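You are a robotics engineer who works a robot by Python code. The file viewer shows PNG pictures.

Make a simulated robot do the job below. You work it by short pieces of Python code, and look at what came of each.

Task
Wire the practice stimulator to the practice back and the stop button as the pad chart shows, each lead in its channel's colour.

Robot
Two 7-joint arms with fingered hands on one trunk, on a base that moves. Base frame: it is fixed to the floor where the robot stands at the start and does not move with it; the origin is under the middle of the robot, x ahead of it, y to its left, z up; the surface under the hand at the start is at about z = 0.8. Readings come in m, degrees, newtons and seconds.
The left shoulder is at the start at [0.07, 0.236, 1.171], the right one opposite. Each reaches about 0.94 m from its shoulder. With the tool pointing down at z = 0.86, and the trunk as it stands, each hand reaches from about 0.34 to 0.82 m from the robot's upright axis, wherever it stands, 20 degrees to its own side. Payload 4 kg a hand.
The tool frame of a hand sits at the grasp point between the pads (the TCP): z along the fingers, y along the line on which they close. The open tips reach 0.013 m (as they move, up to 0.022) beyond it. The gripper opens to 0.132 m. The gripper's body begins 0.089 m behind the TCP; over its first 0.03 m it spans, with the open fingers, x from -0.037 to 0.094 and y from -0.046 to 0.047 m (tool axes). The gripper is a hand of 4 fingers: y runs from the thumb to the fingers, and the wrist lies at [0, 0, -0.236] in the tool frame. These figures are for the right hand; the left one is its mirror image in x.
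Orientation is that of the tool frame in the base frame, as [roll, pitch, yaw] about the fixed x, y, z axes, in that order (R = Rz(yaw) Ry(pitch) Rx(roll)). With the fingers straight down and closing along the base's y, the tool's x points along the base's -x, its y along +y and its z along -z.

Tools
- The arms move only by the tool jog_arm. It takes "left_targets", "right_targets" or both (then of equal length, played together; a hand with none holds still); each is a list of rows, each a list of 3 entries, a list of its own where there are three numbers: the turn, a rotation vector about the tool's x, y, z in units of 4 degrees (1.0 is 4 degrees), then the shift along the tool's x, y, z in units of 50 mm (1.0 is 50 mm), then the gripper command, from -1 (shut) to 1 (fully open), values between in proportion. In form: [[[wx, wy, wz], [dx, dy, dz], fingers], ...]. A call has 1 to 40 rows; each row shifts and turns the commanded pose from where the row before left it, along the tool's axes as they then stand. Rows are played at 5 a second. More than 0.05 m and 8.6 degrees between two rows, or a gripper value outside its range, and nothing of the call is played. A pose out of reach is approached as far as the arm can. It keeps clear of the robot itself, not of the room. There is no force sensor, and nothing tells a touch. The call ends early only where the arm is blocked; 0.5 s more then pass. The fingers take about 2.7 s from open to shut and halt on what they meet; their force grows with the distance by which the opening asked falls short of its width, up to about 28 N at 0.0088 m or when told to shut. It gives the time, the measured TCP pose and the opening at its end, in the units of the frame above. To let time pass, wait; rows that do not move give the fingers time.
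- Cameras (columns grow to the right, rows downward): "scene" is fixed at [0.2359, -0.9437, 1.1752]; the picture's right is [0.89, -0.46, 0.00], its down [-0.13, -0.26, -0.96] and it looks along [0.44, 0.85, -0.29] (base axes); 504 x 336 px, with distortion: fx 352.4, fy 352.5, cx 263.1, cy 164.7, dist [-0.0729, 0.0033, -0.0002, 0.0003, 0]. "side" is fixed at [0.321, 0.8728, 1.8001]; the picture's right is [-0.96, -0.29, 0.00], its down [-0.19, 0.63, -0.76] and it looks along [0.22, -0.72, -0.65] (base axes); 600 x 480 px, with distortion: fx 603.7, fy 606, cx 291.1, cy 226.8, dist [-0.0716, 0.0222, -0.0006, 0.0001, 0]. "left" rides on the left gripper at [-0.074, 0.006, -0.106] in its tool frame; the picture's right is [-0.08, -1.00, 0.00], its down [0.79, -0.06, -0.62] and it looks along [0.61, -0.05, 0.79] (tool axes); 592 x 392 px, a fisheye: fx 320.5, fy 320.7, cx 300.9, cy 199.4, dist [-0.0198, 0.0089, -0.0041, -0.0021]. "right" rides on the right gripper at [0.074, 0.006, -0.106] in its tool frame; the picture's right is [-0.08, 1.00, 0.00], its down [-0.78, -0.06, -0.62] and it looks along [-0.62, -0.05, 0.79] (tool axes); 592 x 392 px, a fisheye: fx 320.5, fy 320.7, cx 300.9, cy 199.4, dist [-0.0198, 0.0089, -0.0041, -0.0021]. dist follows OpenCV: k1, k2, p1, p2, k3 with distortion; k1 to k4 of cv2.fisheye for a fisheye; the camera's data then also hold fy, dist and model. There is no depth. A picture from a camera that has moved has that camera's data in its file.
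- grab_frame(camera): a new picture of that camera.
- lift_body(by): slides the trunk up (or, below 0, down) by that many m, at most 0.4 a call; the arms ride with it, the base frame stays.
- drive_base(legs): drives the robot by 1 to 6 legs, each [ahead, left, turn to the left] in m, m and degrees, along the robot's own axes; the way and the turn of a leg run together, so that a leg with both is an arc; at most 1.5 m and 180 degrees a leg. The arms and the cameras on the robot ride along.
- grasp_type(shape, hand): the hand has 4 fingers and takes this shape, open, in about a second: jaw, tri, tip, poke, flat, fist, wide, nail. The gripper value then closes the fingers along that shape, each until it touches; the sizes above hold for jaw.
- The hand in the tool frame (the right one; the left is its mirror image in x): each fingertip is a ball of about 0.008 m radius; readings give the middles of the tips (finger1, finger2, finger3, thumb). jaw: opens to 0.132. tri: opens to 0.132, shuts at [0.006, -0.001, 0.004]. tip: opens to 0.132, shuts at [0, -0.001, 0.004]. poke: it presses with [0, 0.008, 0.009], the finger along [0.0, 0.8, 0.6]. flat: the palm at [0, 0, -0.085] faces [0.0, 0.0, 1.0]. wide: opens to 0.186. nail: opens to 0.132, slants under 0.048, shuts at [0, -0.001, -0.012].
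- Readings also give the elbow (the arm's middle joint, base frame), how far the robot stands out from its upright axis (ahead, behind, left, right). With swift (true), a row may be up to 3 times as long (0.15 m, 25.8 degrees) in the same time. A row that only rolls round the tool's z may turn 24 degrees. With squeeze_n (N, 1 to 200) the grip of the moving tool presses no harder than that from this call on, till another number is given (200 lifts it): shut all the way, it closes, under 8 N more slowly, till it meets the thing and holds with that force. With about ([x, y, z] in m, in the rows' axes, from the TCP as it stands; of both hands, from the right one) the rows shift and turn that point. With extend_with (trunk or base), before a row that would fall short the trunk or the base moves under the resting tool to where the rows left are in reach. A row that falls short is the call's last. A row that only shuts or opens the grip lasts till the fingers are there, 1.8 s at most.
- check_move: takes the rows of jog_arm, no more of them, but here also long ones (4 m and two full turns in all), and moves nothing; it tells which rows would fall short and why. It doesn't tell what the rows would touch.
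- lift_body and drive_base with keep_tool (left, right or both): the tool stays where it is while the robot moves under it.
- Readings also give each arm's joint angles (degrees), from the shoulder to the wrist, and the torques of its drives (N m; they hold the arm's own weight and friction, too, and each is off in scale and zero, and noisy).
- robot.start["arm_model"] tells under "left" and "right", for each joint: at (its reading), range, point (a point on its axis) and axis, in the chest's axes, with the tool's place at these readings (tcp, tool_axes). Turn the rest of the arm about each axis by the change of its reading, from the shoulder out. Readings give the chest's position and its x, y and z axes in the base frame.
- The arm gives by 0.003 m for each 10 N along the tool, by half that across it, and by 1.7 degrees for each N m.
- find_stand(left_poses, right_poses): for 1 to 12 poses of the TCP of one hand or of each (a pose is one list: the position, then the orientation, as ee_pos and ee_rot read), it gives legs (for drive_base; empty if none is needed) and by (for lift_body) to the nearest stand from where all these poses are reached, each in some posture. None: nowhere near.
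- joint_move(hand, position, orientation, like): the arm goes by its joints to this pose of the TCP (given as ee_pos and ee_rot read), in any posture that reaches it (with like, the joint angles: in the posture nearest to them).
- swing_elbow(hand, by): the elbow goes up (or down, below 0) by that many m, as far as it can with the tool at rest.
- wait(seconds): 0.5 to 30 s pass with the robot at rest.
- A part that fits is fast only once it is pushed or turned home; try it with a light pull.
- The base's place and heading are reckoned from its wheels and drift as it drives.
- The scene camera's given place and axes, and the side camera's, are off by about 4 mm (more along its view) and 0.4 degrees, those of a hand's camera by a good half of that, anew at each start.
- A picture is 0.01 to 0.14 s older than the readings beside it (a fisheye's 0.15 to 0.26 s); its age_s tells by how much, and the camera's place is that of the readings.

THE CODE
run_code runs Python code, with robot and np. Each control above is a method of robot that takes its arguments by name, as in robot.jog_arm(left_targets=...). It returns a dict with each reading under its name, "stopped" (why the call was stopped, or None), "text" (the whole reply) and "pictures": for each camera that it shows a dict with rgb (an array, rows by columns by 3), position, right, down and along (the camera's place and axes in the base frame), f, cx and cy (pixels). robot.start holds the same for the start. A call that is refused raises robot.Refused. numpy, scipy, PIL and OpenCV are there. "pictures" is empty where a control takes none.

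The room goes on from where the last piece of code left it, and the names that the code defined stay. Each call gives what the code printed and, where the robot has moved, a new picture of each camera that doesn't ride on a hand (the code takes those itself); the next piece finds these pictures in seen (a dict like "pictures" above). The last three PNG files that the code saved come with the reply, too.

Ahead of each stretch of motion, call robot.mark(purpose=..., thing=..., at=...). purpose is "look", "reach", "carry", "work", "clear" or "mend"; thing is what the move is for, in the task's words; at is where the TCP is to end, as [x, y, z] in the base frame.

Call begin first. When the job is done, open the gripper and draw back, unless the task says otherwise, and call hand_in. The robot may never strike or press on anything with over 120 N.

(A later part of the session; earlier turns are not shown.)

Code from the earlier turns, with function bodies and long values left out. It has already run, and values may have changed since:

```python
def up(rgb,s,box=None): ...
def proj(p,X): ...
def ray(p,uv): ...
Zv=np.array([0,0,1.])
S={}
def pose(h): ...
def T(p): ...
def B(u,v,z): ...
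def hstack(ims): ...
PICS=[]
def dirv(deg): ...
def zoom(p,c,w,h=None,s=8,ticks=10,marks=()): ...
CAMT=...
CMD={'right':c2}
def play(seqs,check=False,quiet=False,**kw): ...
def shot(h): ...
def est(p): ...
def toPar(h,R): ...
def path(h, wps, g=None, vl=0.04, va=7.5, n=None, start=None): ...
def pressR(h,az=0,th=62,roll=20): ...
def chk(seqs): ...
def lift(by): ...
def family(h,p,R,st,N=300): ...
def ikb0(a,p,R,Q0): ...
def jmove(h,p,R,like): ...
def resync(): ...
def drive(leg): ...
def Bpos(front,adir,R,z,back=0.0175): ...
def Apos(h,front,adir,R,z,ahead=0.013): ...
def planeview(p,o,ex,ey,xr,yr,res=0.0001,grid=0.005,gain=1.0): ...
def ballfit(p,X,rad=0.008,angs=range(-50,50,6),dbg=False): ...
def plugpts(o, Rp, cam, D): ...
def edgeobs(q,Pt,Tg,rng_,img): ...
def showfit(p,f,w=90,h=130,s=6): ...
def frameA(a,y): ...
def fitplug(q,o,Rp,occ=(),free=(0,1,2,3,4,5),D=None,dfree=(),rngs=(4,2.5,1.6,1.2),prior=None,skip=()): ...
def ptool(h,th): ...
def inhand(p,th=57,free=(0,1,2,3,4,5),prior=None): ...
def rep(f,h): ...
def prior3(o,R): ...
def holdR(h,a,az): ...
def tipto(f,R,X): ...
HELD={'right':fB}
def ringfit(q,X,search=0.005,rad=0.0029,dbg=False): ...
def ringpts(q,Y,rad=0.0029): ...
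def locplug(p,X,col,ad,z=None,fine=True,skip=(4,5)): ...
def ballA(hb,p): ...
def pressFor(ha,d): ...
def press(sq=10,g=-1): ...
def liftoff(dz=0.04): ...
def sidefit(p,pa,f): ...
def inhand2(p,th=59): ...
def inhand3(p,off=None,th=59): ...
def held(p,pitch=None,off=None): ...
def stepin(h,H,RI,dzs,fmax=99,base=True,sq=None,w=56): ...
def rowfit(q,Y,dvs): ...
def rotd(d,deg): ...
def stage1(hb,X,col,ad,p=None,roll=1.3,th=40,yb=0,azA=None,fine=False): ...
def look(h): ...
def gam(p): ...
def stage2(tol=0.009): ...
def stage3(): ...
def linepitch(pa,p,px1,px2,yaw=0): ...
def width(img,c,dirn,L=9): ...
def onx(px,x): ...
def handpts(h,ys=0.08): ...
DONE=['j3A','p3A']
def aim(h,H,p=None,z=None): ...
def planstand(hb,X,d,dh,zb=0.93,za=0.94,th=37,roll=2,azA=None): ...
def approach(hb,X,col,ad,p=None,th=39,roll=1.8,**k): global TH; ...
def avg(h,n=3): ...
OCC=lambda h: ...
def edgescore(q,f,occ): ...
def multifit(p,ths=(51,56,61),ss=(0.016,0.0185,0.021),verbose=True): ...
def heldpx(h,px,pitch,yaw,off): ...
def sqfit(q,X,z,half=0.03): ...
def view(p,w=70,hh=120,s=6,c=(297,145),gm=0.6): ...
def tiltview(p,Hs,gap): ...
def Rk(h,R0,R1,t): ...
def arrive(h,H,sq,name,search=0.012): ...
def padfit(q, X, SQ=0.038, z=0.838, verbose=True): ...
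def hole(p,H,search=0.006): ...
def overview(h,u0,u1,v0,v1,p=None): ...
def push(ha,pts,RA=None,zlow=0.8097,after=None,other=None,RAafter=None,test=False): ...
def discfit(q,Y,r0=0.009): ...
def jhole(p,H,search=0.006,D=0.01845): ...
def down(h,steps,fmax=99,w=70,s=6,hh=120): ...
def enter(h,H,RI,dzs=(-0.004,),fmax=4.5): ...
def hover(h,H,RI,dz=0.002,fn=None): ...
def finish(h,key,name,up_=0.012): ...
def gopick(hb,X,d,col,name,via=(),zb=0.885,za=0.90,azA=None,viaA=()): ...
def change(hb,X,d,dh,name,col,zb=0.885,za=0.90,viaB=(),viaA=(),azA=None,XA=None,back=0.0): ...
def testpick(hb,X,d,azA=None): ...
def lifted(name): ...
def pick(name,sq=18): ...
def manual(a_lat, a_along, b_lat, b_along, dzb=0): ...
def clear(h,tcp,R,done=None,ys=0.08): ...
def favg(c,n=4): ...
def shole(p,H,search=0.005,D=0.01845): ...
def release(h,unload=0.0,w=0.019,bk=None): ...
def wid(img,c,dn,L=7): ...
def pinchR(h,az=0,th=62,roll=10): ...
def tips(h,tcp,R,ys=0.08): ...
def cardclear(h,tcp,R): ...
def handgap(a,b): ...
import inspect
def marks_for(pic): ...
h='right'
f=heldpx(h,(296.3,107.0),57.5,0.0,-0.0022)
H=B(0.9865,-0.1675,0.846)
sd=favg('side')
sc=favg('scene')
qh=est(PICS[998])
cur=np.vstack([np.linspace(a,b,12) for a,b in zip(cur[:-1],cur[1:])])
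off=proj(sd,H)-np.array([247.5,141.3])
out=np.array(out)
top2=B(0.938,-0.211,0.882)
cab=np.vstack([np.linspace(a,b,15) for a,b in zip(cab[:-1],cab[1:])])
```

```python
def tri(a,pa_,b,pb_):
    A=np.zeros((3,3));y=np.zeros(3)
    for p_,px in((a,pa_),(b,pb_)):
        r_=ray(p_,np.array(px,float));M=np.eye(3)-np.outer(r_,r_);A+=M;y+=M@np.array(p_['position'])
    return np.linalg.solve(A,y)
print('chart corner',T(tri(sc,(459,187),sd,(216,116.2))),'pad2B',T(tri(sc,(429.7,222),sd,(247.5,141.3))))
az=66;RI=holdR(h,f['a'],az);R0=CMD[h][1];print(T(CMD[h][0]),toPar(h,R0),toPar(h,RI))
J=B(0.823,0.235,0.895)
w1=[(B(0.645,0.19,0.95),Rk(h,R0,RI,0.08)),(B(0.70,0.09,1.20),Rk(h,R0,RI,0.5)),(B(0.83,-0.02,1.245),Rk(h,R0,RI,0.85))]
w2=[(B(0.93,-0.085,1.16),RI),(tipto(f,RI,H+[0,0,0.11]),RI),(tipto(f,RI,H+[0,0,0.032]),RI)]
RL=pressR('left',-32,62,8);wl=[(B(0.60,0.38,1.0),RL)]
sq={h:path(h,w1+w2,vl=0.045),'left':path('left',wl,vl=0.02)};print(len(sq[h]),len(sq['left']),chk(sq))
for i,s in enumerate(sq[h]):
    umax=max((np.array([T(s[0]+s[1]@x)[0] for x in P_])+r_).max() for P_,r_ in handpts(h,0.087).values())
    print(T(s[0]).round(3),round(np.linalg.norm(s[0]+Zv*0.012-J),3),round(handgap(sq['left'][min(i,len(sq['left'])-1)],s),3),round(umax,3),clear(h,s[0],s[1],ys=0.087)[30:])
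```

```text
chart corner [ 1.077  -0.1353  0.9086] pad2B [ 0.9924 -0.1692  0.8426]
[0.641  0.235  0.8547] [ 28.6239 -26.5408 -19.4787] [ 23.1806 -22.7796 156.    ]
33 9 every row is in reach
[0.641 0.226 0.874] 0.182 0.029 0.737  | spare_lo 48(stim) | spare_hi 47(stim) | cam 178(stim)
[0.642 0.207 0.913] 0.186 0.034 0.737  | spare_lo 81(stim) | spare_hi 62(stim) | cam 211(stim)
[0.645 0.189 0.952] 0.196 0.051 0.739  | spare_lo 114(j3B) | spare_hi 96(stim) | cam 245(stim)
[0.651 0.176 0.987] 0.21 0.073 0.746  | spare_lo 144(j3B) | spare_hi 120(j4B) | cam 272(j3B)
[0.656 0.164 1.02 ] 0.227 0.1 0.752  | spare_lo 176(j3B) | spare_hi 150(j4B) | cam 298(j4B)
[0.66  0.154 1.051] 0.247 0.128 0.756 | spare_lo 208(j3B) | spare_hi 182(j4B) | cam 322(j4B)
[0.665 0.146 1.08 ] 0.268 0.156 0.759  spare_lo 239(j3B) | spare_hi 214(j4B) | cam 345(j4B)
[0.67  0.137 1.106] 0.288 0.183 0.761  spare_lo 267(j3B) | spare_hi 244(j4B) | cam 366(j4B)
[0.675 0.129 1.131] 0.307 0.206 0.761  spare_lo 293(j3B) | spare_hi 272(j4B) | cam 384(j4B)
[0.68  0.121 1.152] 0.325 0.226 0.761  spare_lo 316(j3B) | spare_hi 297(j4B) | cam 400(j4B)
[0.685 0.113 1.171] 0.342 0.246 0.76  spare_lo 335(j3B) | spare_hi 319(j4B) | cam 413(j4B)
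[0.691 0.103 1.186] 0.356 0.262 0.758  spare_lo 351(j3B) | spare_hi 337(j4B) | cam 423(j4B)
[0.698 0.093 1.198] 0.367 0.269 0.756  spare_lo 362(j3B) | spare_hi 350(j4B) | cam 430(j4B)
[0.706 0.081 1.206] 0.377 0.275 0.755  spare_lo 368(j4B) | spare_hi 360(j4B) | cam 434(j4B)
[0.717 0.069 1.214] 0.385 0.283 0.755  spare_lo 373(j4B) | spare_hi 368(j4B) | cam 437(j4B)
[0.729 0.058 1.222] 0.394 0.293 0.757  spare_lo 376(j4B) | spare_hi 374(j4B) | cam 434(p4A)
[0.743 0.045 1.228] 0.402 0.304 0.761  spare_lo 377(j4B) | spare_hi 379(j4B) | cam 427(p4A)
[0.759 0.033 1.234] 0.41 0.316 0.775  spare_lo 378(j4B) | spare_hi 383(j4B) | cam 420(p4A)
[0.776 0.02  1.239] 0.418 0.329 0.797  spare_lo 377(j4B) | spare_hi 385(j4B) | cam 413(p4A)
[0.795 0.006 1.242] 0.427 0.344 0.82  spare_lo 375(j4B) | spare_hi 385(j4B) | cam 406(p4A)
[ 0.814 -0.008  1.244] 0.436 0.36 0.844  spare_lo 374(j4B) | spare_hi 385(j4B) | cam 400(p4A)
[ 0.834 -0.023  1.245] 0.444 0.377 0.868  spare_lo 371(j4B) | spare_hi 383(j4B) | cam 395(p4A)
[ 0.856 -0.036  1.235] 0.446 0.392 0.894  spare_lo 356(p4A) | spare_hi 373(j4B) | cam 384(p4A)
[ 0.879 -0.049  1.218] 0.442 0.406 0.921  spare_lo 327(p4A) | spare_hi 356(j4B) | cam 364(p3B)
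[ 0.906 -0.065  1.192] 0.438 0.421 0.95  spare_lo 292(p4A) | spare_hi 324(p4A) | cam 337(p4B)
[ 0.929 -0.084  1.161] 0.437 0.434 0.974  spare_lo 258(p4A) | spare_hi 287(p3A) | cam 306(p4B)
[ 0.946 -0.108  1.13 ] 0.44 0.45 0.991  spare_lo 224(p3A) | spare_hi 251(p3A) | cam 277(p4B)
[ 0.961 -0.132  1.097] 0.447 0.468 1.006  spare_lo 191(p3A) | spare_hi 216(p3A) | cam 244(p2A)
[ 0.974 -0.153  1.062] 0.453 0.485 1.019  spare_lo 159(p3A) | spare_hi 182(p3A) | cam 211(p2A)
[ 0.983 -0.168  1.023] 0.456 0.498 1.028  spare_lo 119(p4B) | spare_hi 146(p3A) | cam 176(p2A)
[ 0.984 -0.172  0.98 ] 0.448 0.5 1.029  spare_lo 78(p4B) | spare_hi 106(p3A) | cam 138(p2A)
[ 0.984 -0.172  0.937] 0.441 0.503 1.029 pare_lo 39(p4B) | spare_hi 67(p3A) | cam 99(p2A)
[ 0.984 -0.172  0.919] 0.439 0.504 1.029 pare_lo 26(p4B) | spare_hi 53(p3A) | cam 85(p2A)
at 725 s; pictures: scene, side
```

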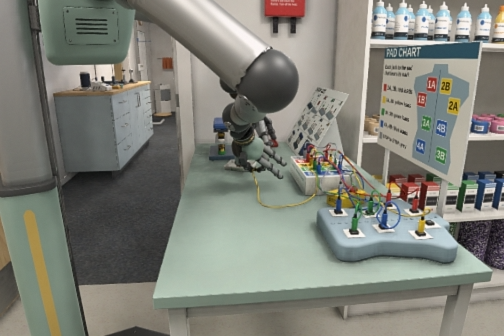

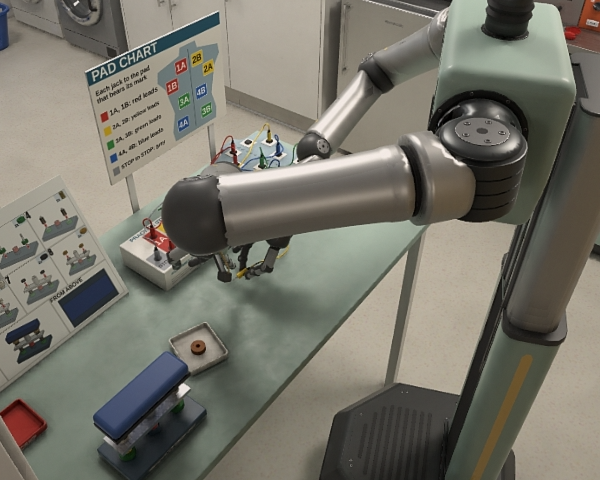

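```python
w1=[(B(0.645,0.19,0.95),Rk(h,R0,RI,0.1)),(B(0.69,0.10,1.18),Rk(h,R0,RI,0.55)),(B(0.78,0.02,1.24),Rk(h,R0,RI,0.82))]
sq={h:path(h,w1,vl=0.045),'left':path('left',wl,vl=0.015)};t=chk(sq);print(len(sq[h]),t)
if t.startswith('every'):
    robot.mark(purpose='carry',thing='yellow lead 2B',at=tipto(f,RI,H).round(3).tolist())
    r=play(sq,squeeze_n=22)
    pl=look('left');pr=look('right');sc=favg('scene',3);sd=favg('side',3)
    hstack([up(gam(pl)['rgb'],1.6),up(gam(pr)['rgb'],1.6)]).save('a.png')
    zoom(gam(sc),(340,135),240,230,4,20).save('b.png');zoom(gam(sd),(225,170),220,220,4,20).save('c.png')
```

```text
21 every row is in reach
right err mm [-0.7 -0.2  0. ] deg [ 0.36 -0.08  0.45] w 0.0069 q [101.  71. -74. 123. -77.  10.  46.]
left err mm [-2.3 -0.6  1.8] deg [ 0.36  0.46 -0.28] w 0.0187 q [ 100.   56. -120.  127.  -41.  -22.    5.]
at 730 s; pictures: scene, side, a.png, b.png, c.png
```

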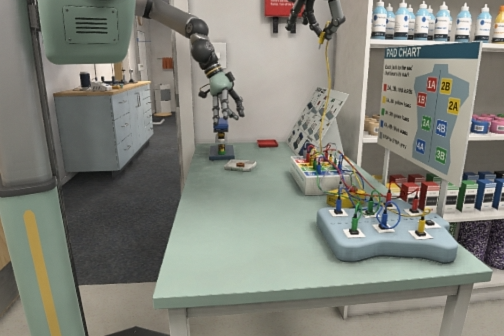

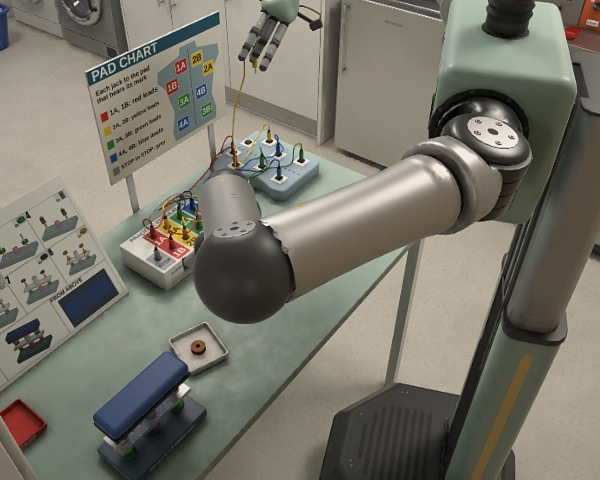

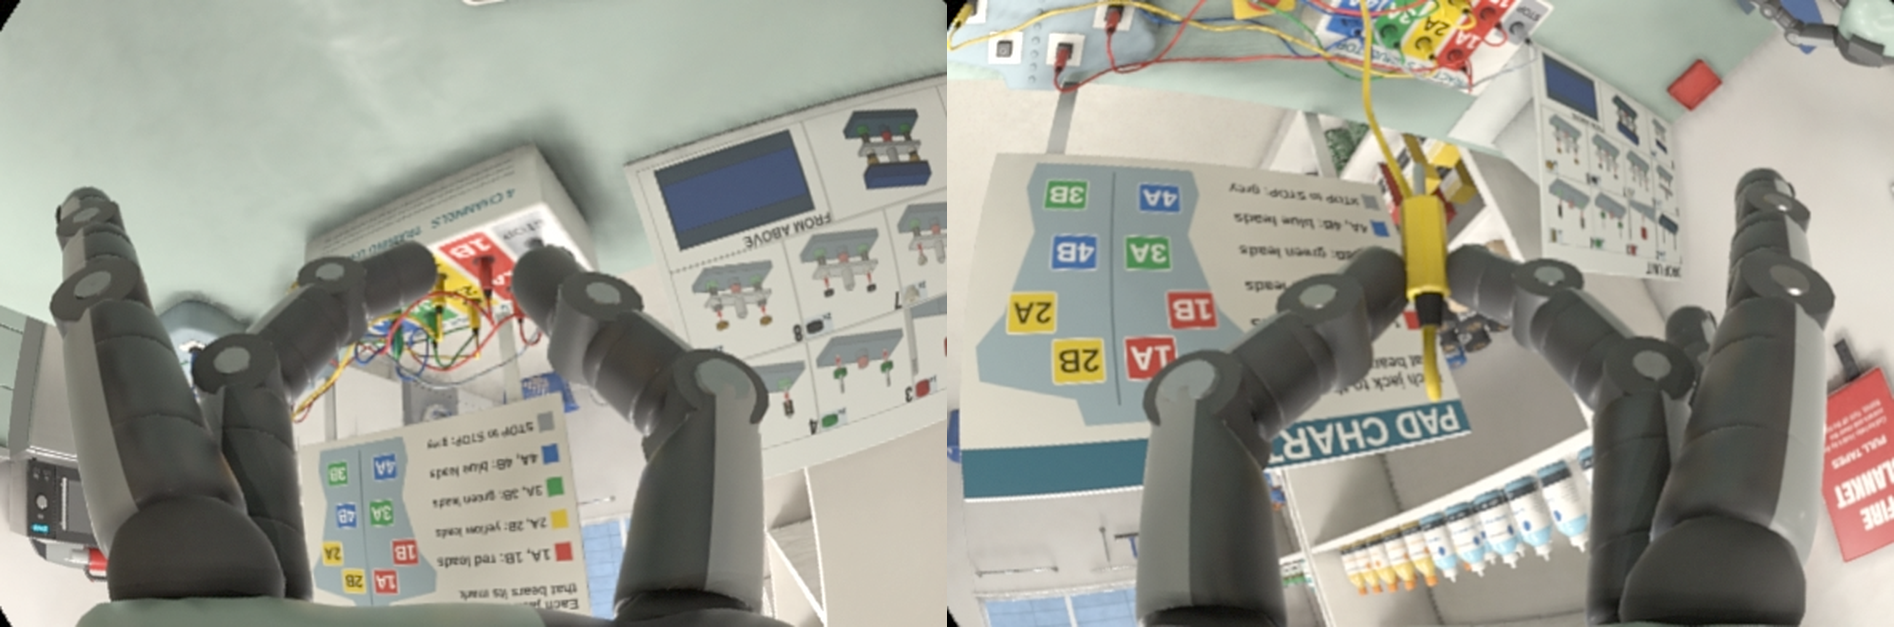

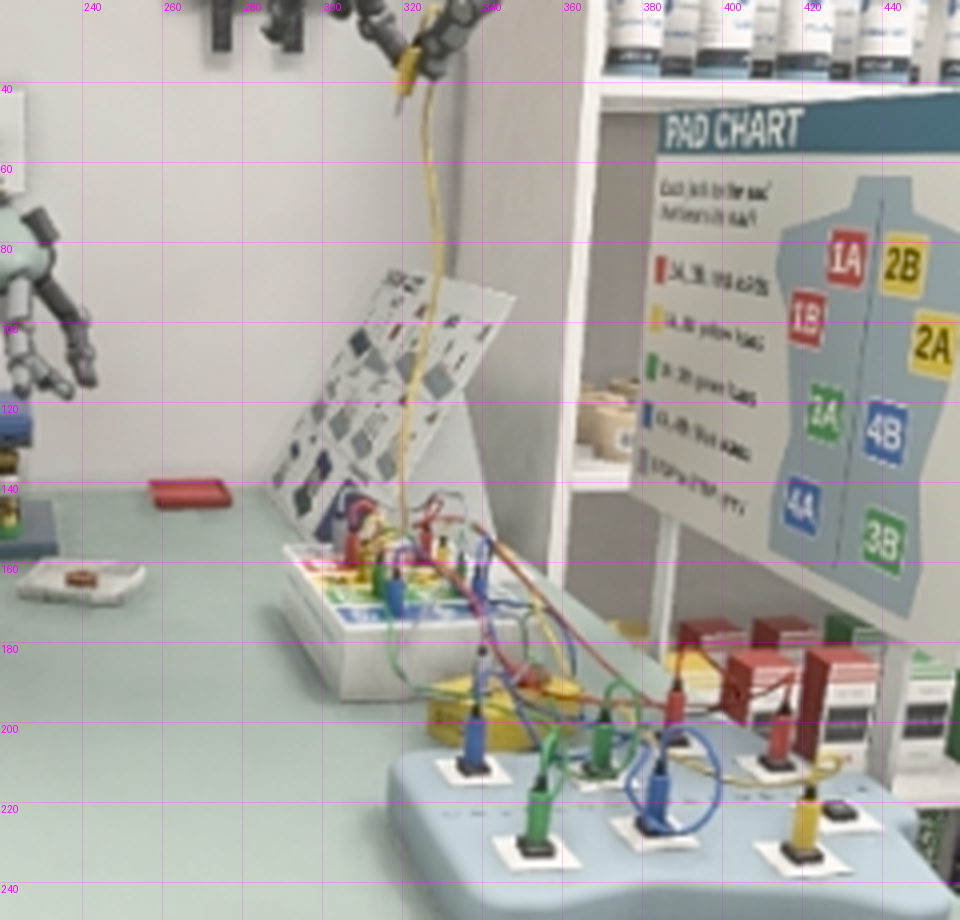

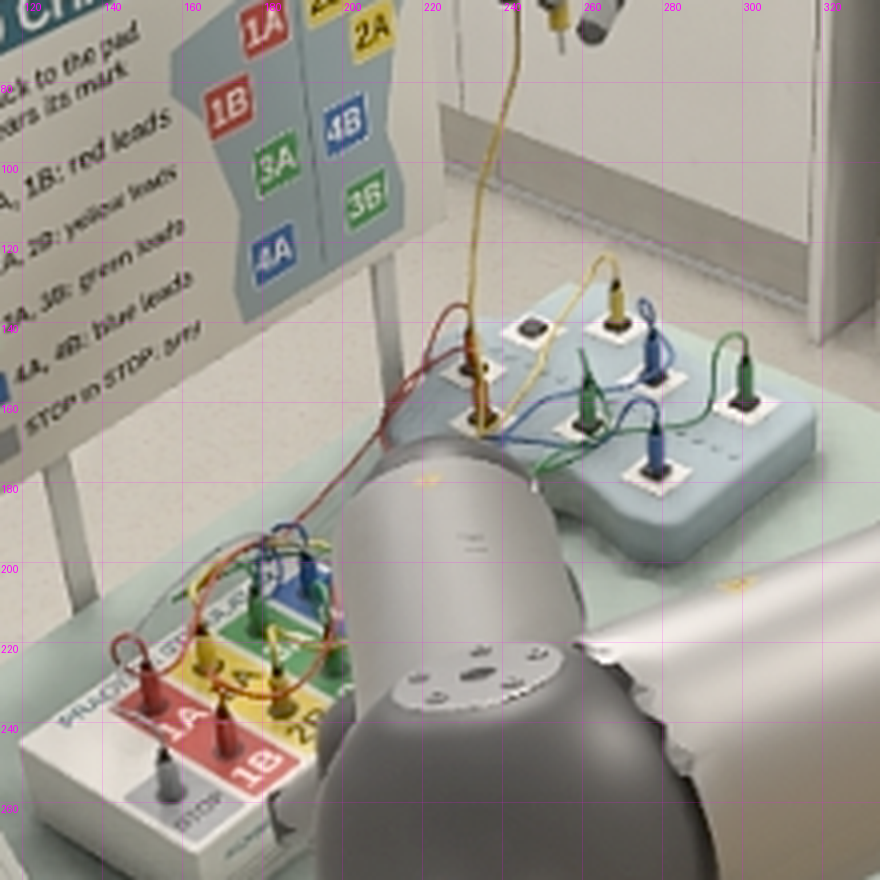

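```python
pl=avg('left',4);hstack([zoom(gam(pl),(260,215),170,120,7,20),zoom(gam(sc),(325,160),70,70,12,20)]).save('a.png')
```

```text
at 730 s; pictures: none, as the robot has not moved
```

```python
im=hstack([zoom(gam(pl),(260,215),170,120,7,20),zoom(gam(sc),(325,160),70,70,12,20)]);print(im.size)
zoom(gam(pl),(260,215),170,120,7,20).save('b.png');zoom(gam(sc),(325,160),70,70,12,20).save('c.png')
```

```text
(2030, 840)
at 730 s; pictures: b.png, c.png
```

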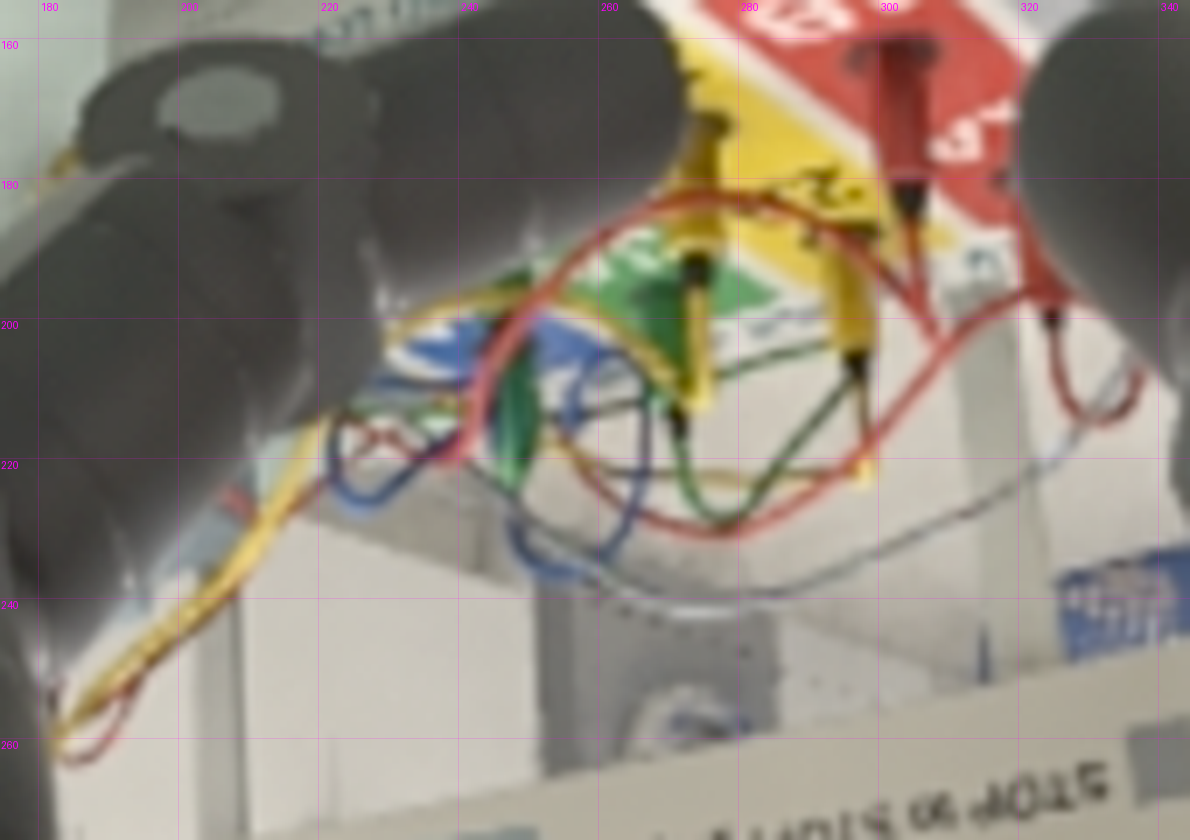

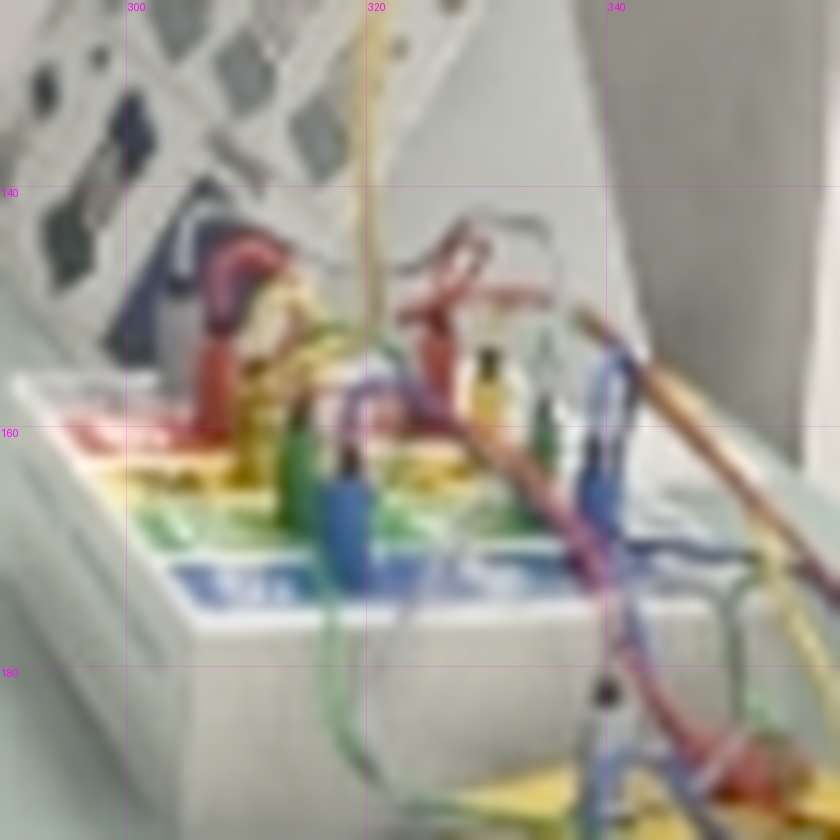

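```python
R1=CMD[h][1];K=B(0.81,0.17,0.89)
w2=[(B(0.87,-0.035,1.20),Rk(h,R1,RI,0.6)),(B(0.945,-0.105,1.11),RI),(tipto(f,RI,H+[0,0,0.085]),RI),(tipto(f,RI,H+[0,0,0.032]),RI)]
sq={h:path(h,w2,vl=0.035)};t=chk(sq);print(len(sq[h]),t,[round(np.linalg.norm(s[0]-K),3) for s in sq[h]])
if t.startswith('every'): p,Y=arrive(h,H,sq,'yellow lead 2B')
```

```text
15 every row is in reach [np.float64(0.381), np.float64(0.378), np.float64(0.377), np.float64(0.376), np.float64(0.376), np.float64(0.376), np.float64(0.376), np.float64(0.377), np.float64(0.38), np.float64(0.386), np.float64(0.392), np.float64(0.395), np.float64(0.391), np.float64(0.386), np.float64(0.385)]
right err mm [-2.7 -3.1  1. ] deg [ 0.32 -0.2   0.34] w 0.0068 q [ 70.  62. -92.  57. -44.  26. -41.]
ring [ 0.9828 -0.164   0.846 ] 0.89
at 735 s; pictures: scene, side, a.png, b.png
```

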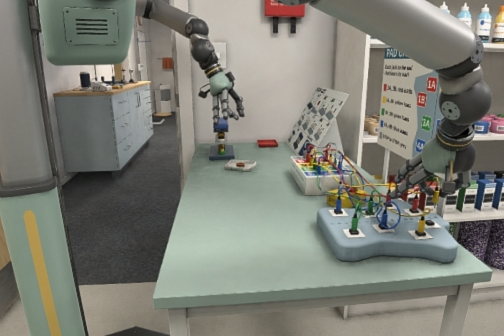

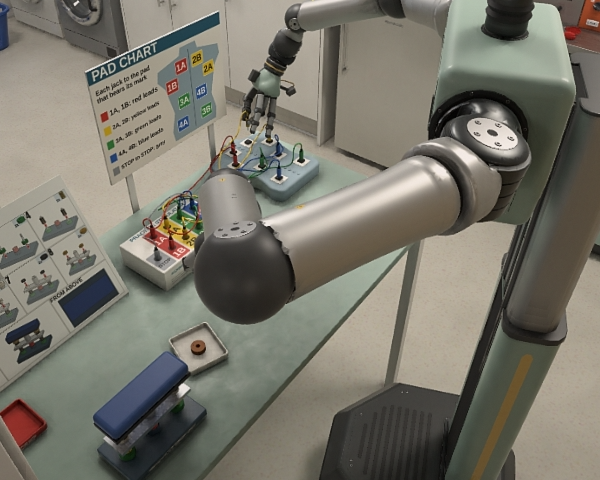

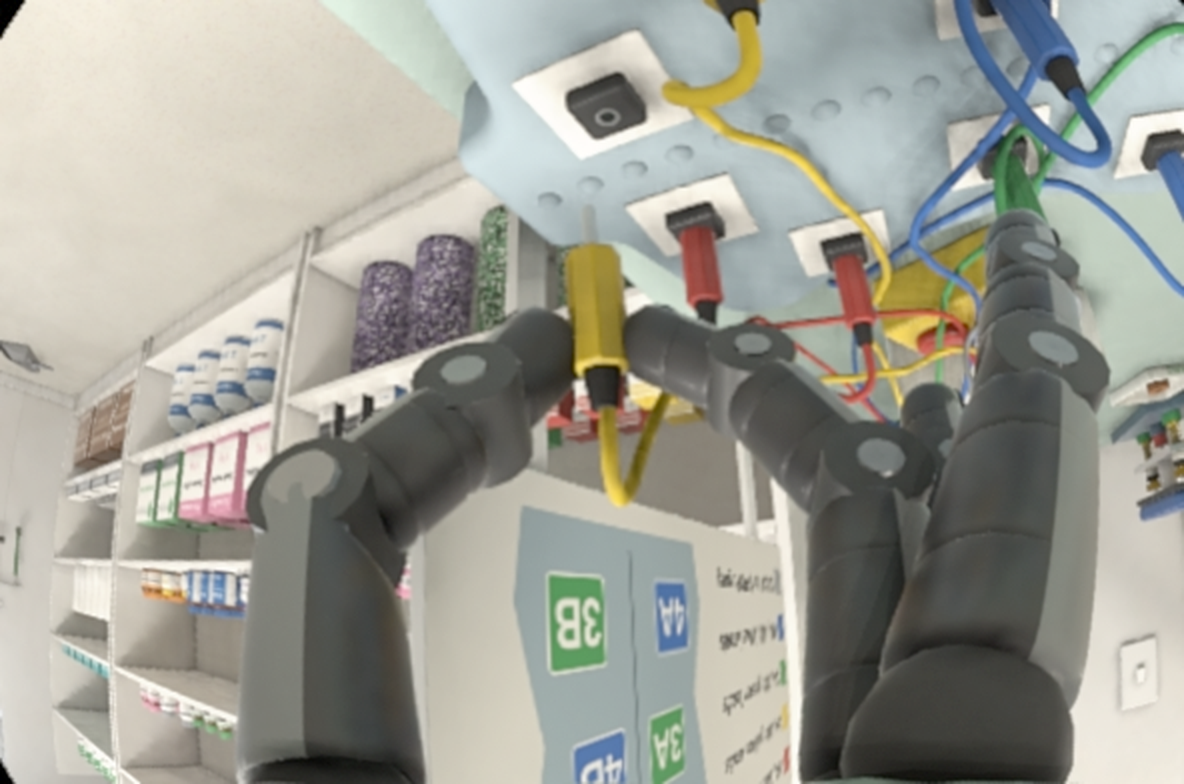

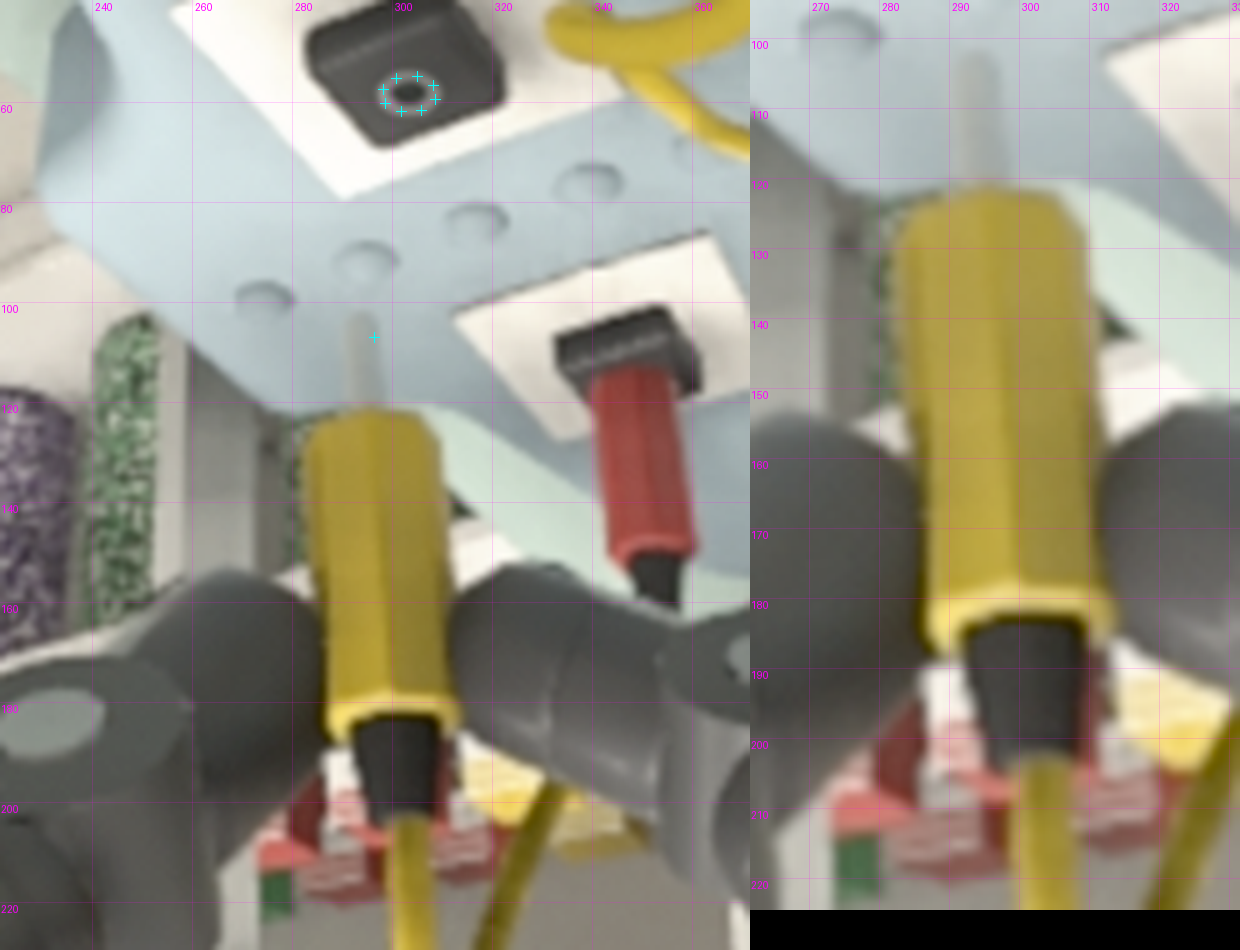

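```python
f=heldpx(h,(294.0,106.1),57.5,-1.0,-0.0022);HELD[h]=f;RI=holdR(h,f['a'],az)
H=hole(p,Y)
if abs(H[2]-0.846)>0.002: H=Y.copy();print('kept',T(H))
robot.mark(purpose='work',thing='yellow lead 2B into pad 2B',at=tipto(f,RI,H-[0,0,0.016]).round(3).tolist())
H2,im=hover(h,H,RI,0.003);hstack([im,zoom(gam(PICS[-1]),(320,140),220,195,4,20)]).save('a.png')
```

```text
tipc [17.6 -1.2 36.2]
 pad size 37.8 37.8 centre [ 0.9834 -0.1632  0.838 ] scaled [ 0.9837 -0.1626  0.8373] ring [ 0.9828 -0.164   0.846 ] 0.89 -> [ 0.9833 -0.1629  0.8448]
 pad size 37.9 38.4 centre [ 0.9836 -0.1632  0.838 ] scaled [ 0.9831 -0.1643  0.8391] ring [ 0.9839 -0.1628  0.8448] 0.73 -> [ 0.9829 -0.1648  0.8466]
 tip [ 0.9833 -0.1629  0.8478] hole-tip mm [-0.4 -1.9 -1.2] err [-2.2 -1.6  1.3]
at 736 s; pictures: scene, side, a.png
```

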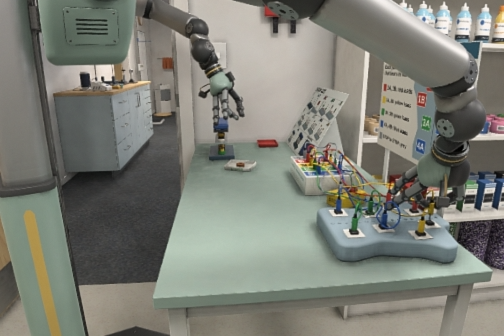

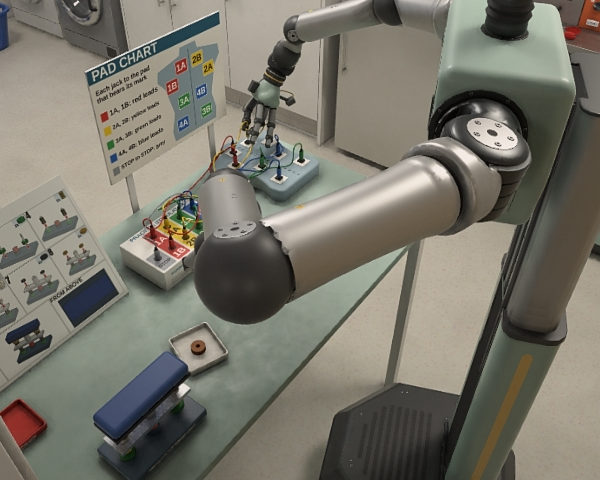

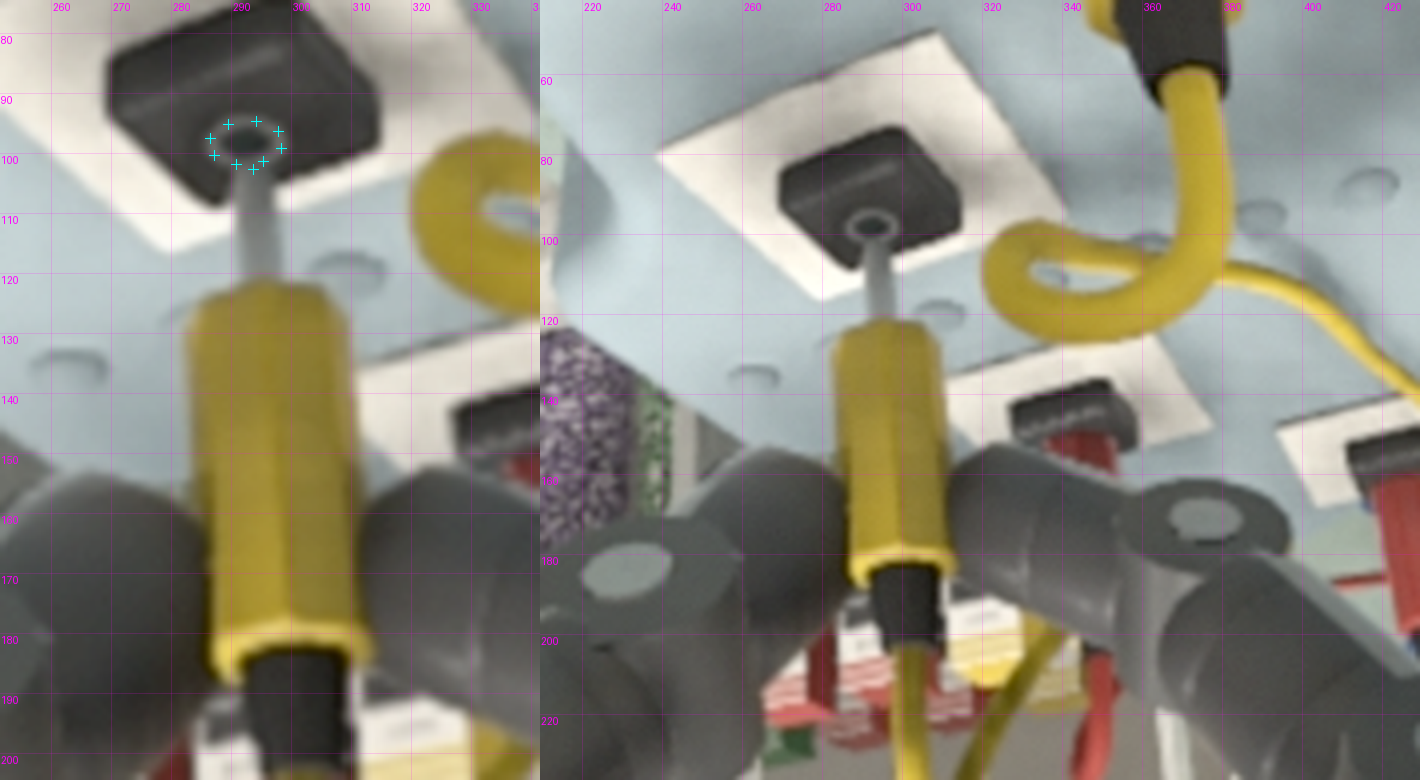

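```python
H2=B(0.9833,-0.1640,0.8459)
ims,F=enter(h,H2,RI,(-0.005,));hstack(ims+[zoom(gam(PICS[-1]),(297,130),90,110,7,10)]).save('a.png')
```

```text
-0.005 [0.4 0.6 1.7] [-2.6 -2.1  2.5] 0.0068
at 737 s; pictures: scene, side, a.png
```

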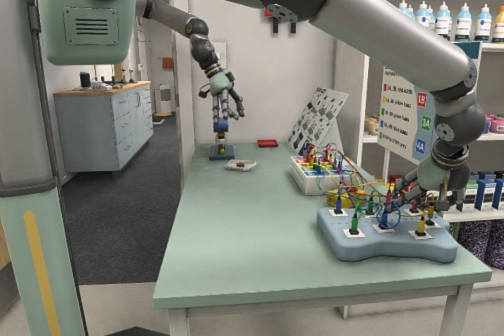

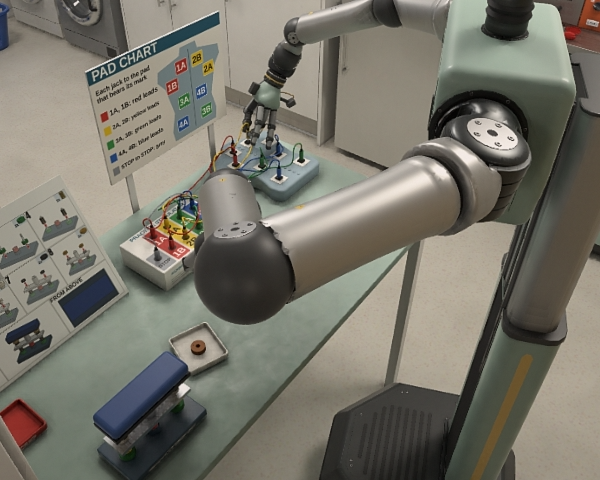

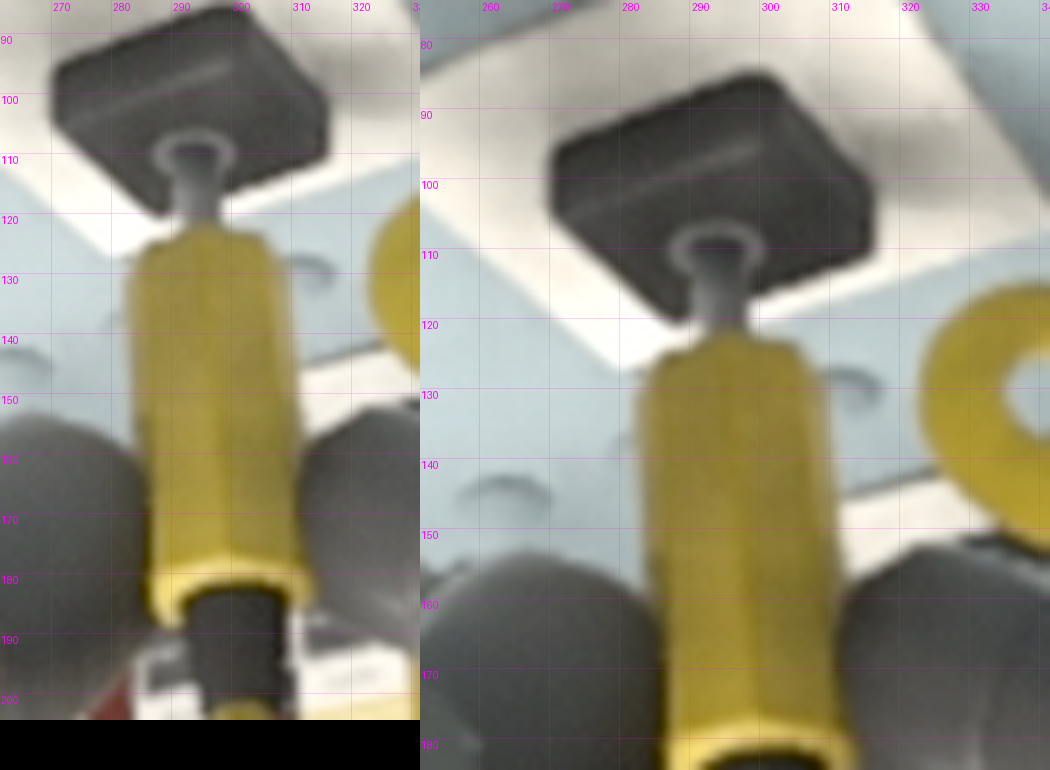

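```python
ims,F=down(h,[-dirv(az)*0.0013-Zv*0.012,0.004,0.003],fmax=15);hstack(ims).save('a.png');print(S['right_fingertips'],tips(h,*pose(h),0.085))
```

```text
[-0.0009 -0.0009 -0.012 ] [ 0.3  1.5 10.5] [-1.2 -1.   5.3] 0.0079
0.004 [-0.1  2.  11.3] [-0.6  0.1  6.7] 0.0079
0.003 [ 0.4  2.1 14.4] [-0.7  0.2  9.4] 0.0079
[[0.0233, 0.0871, -0.0008], [-0.0004, 0.0109, 0.0042], [-0.0226, 0.0775, 0.0035], [0.0, -0.0117, 0.0029]] thumb [ 0.992 -0.172  0.87 ]; f2 [ 0.971 -0.162  0.869]; spare_lo [ 0.895 -0.15   0.859]; spare_hi [ 0.911 -0.115  0.884]; cam [ 0.925 -0.276  0.922]
at 740 s; pictures: scene, side, a.png
```

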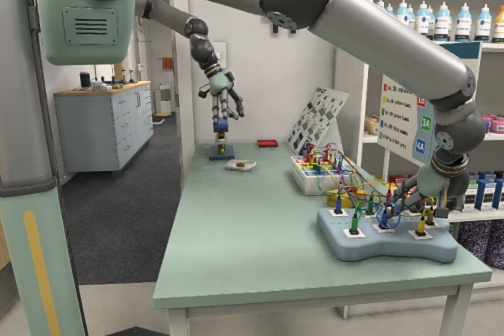

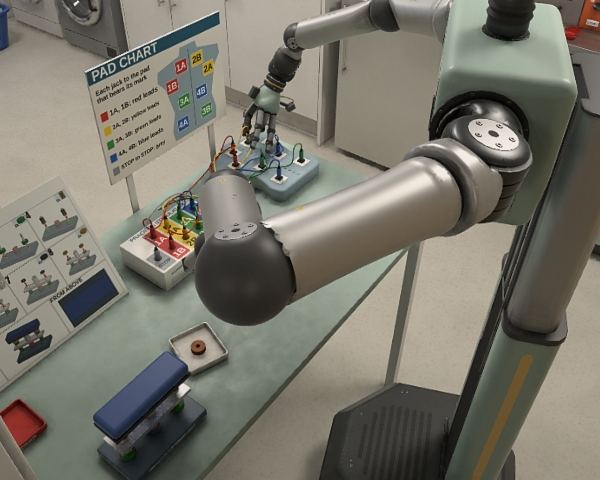

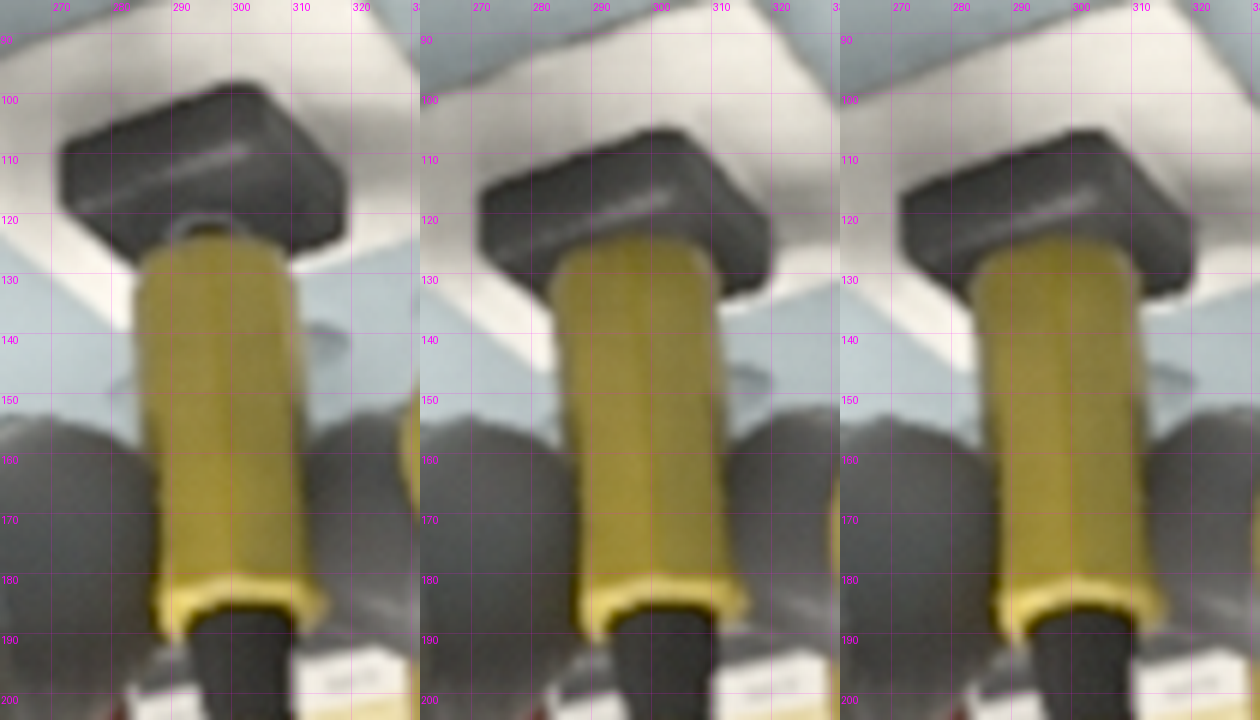

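```python
finish(h,'p2B','yellow lead 2B',0.0145);print(len(DONE),T(CMD[h][0]))
```

```text
-0.0145 [ 4.7  2.4 -9.7] [-2.2  0.7 -4. ] 0.007
18 [ 0.9742 -0.1841  0.9317]
at 743 s; pictures: scene, side, a.png, b.png
```

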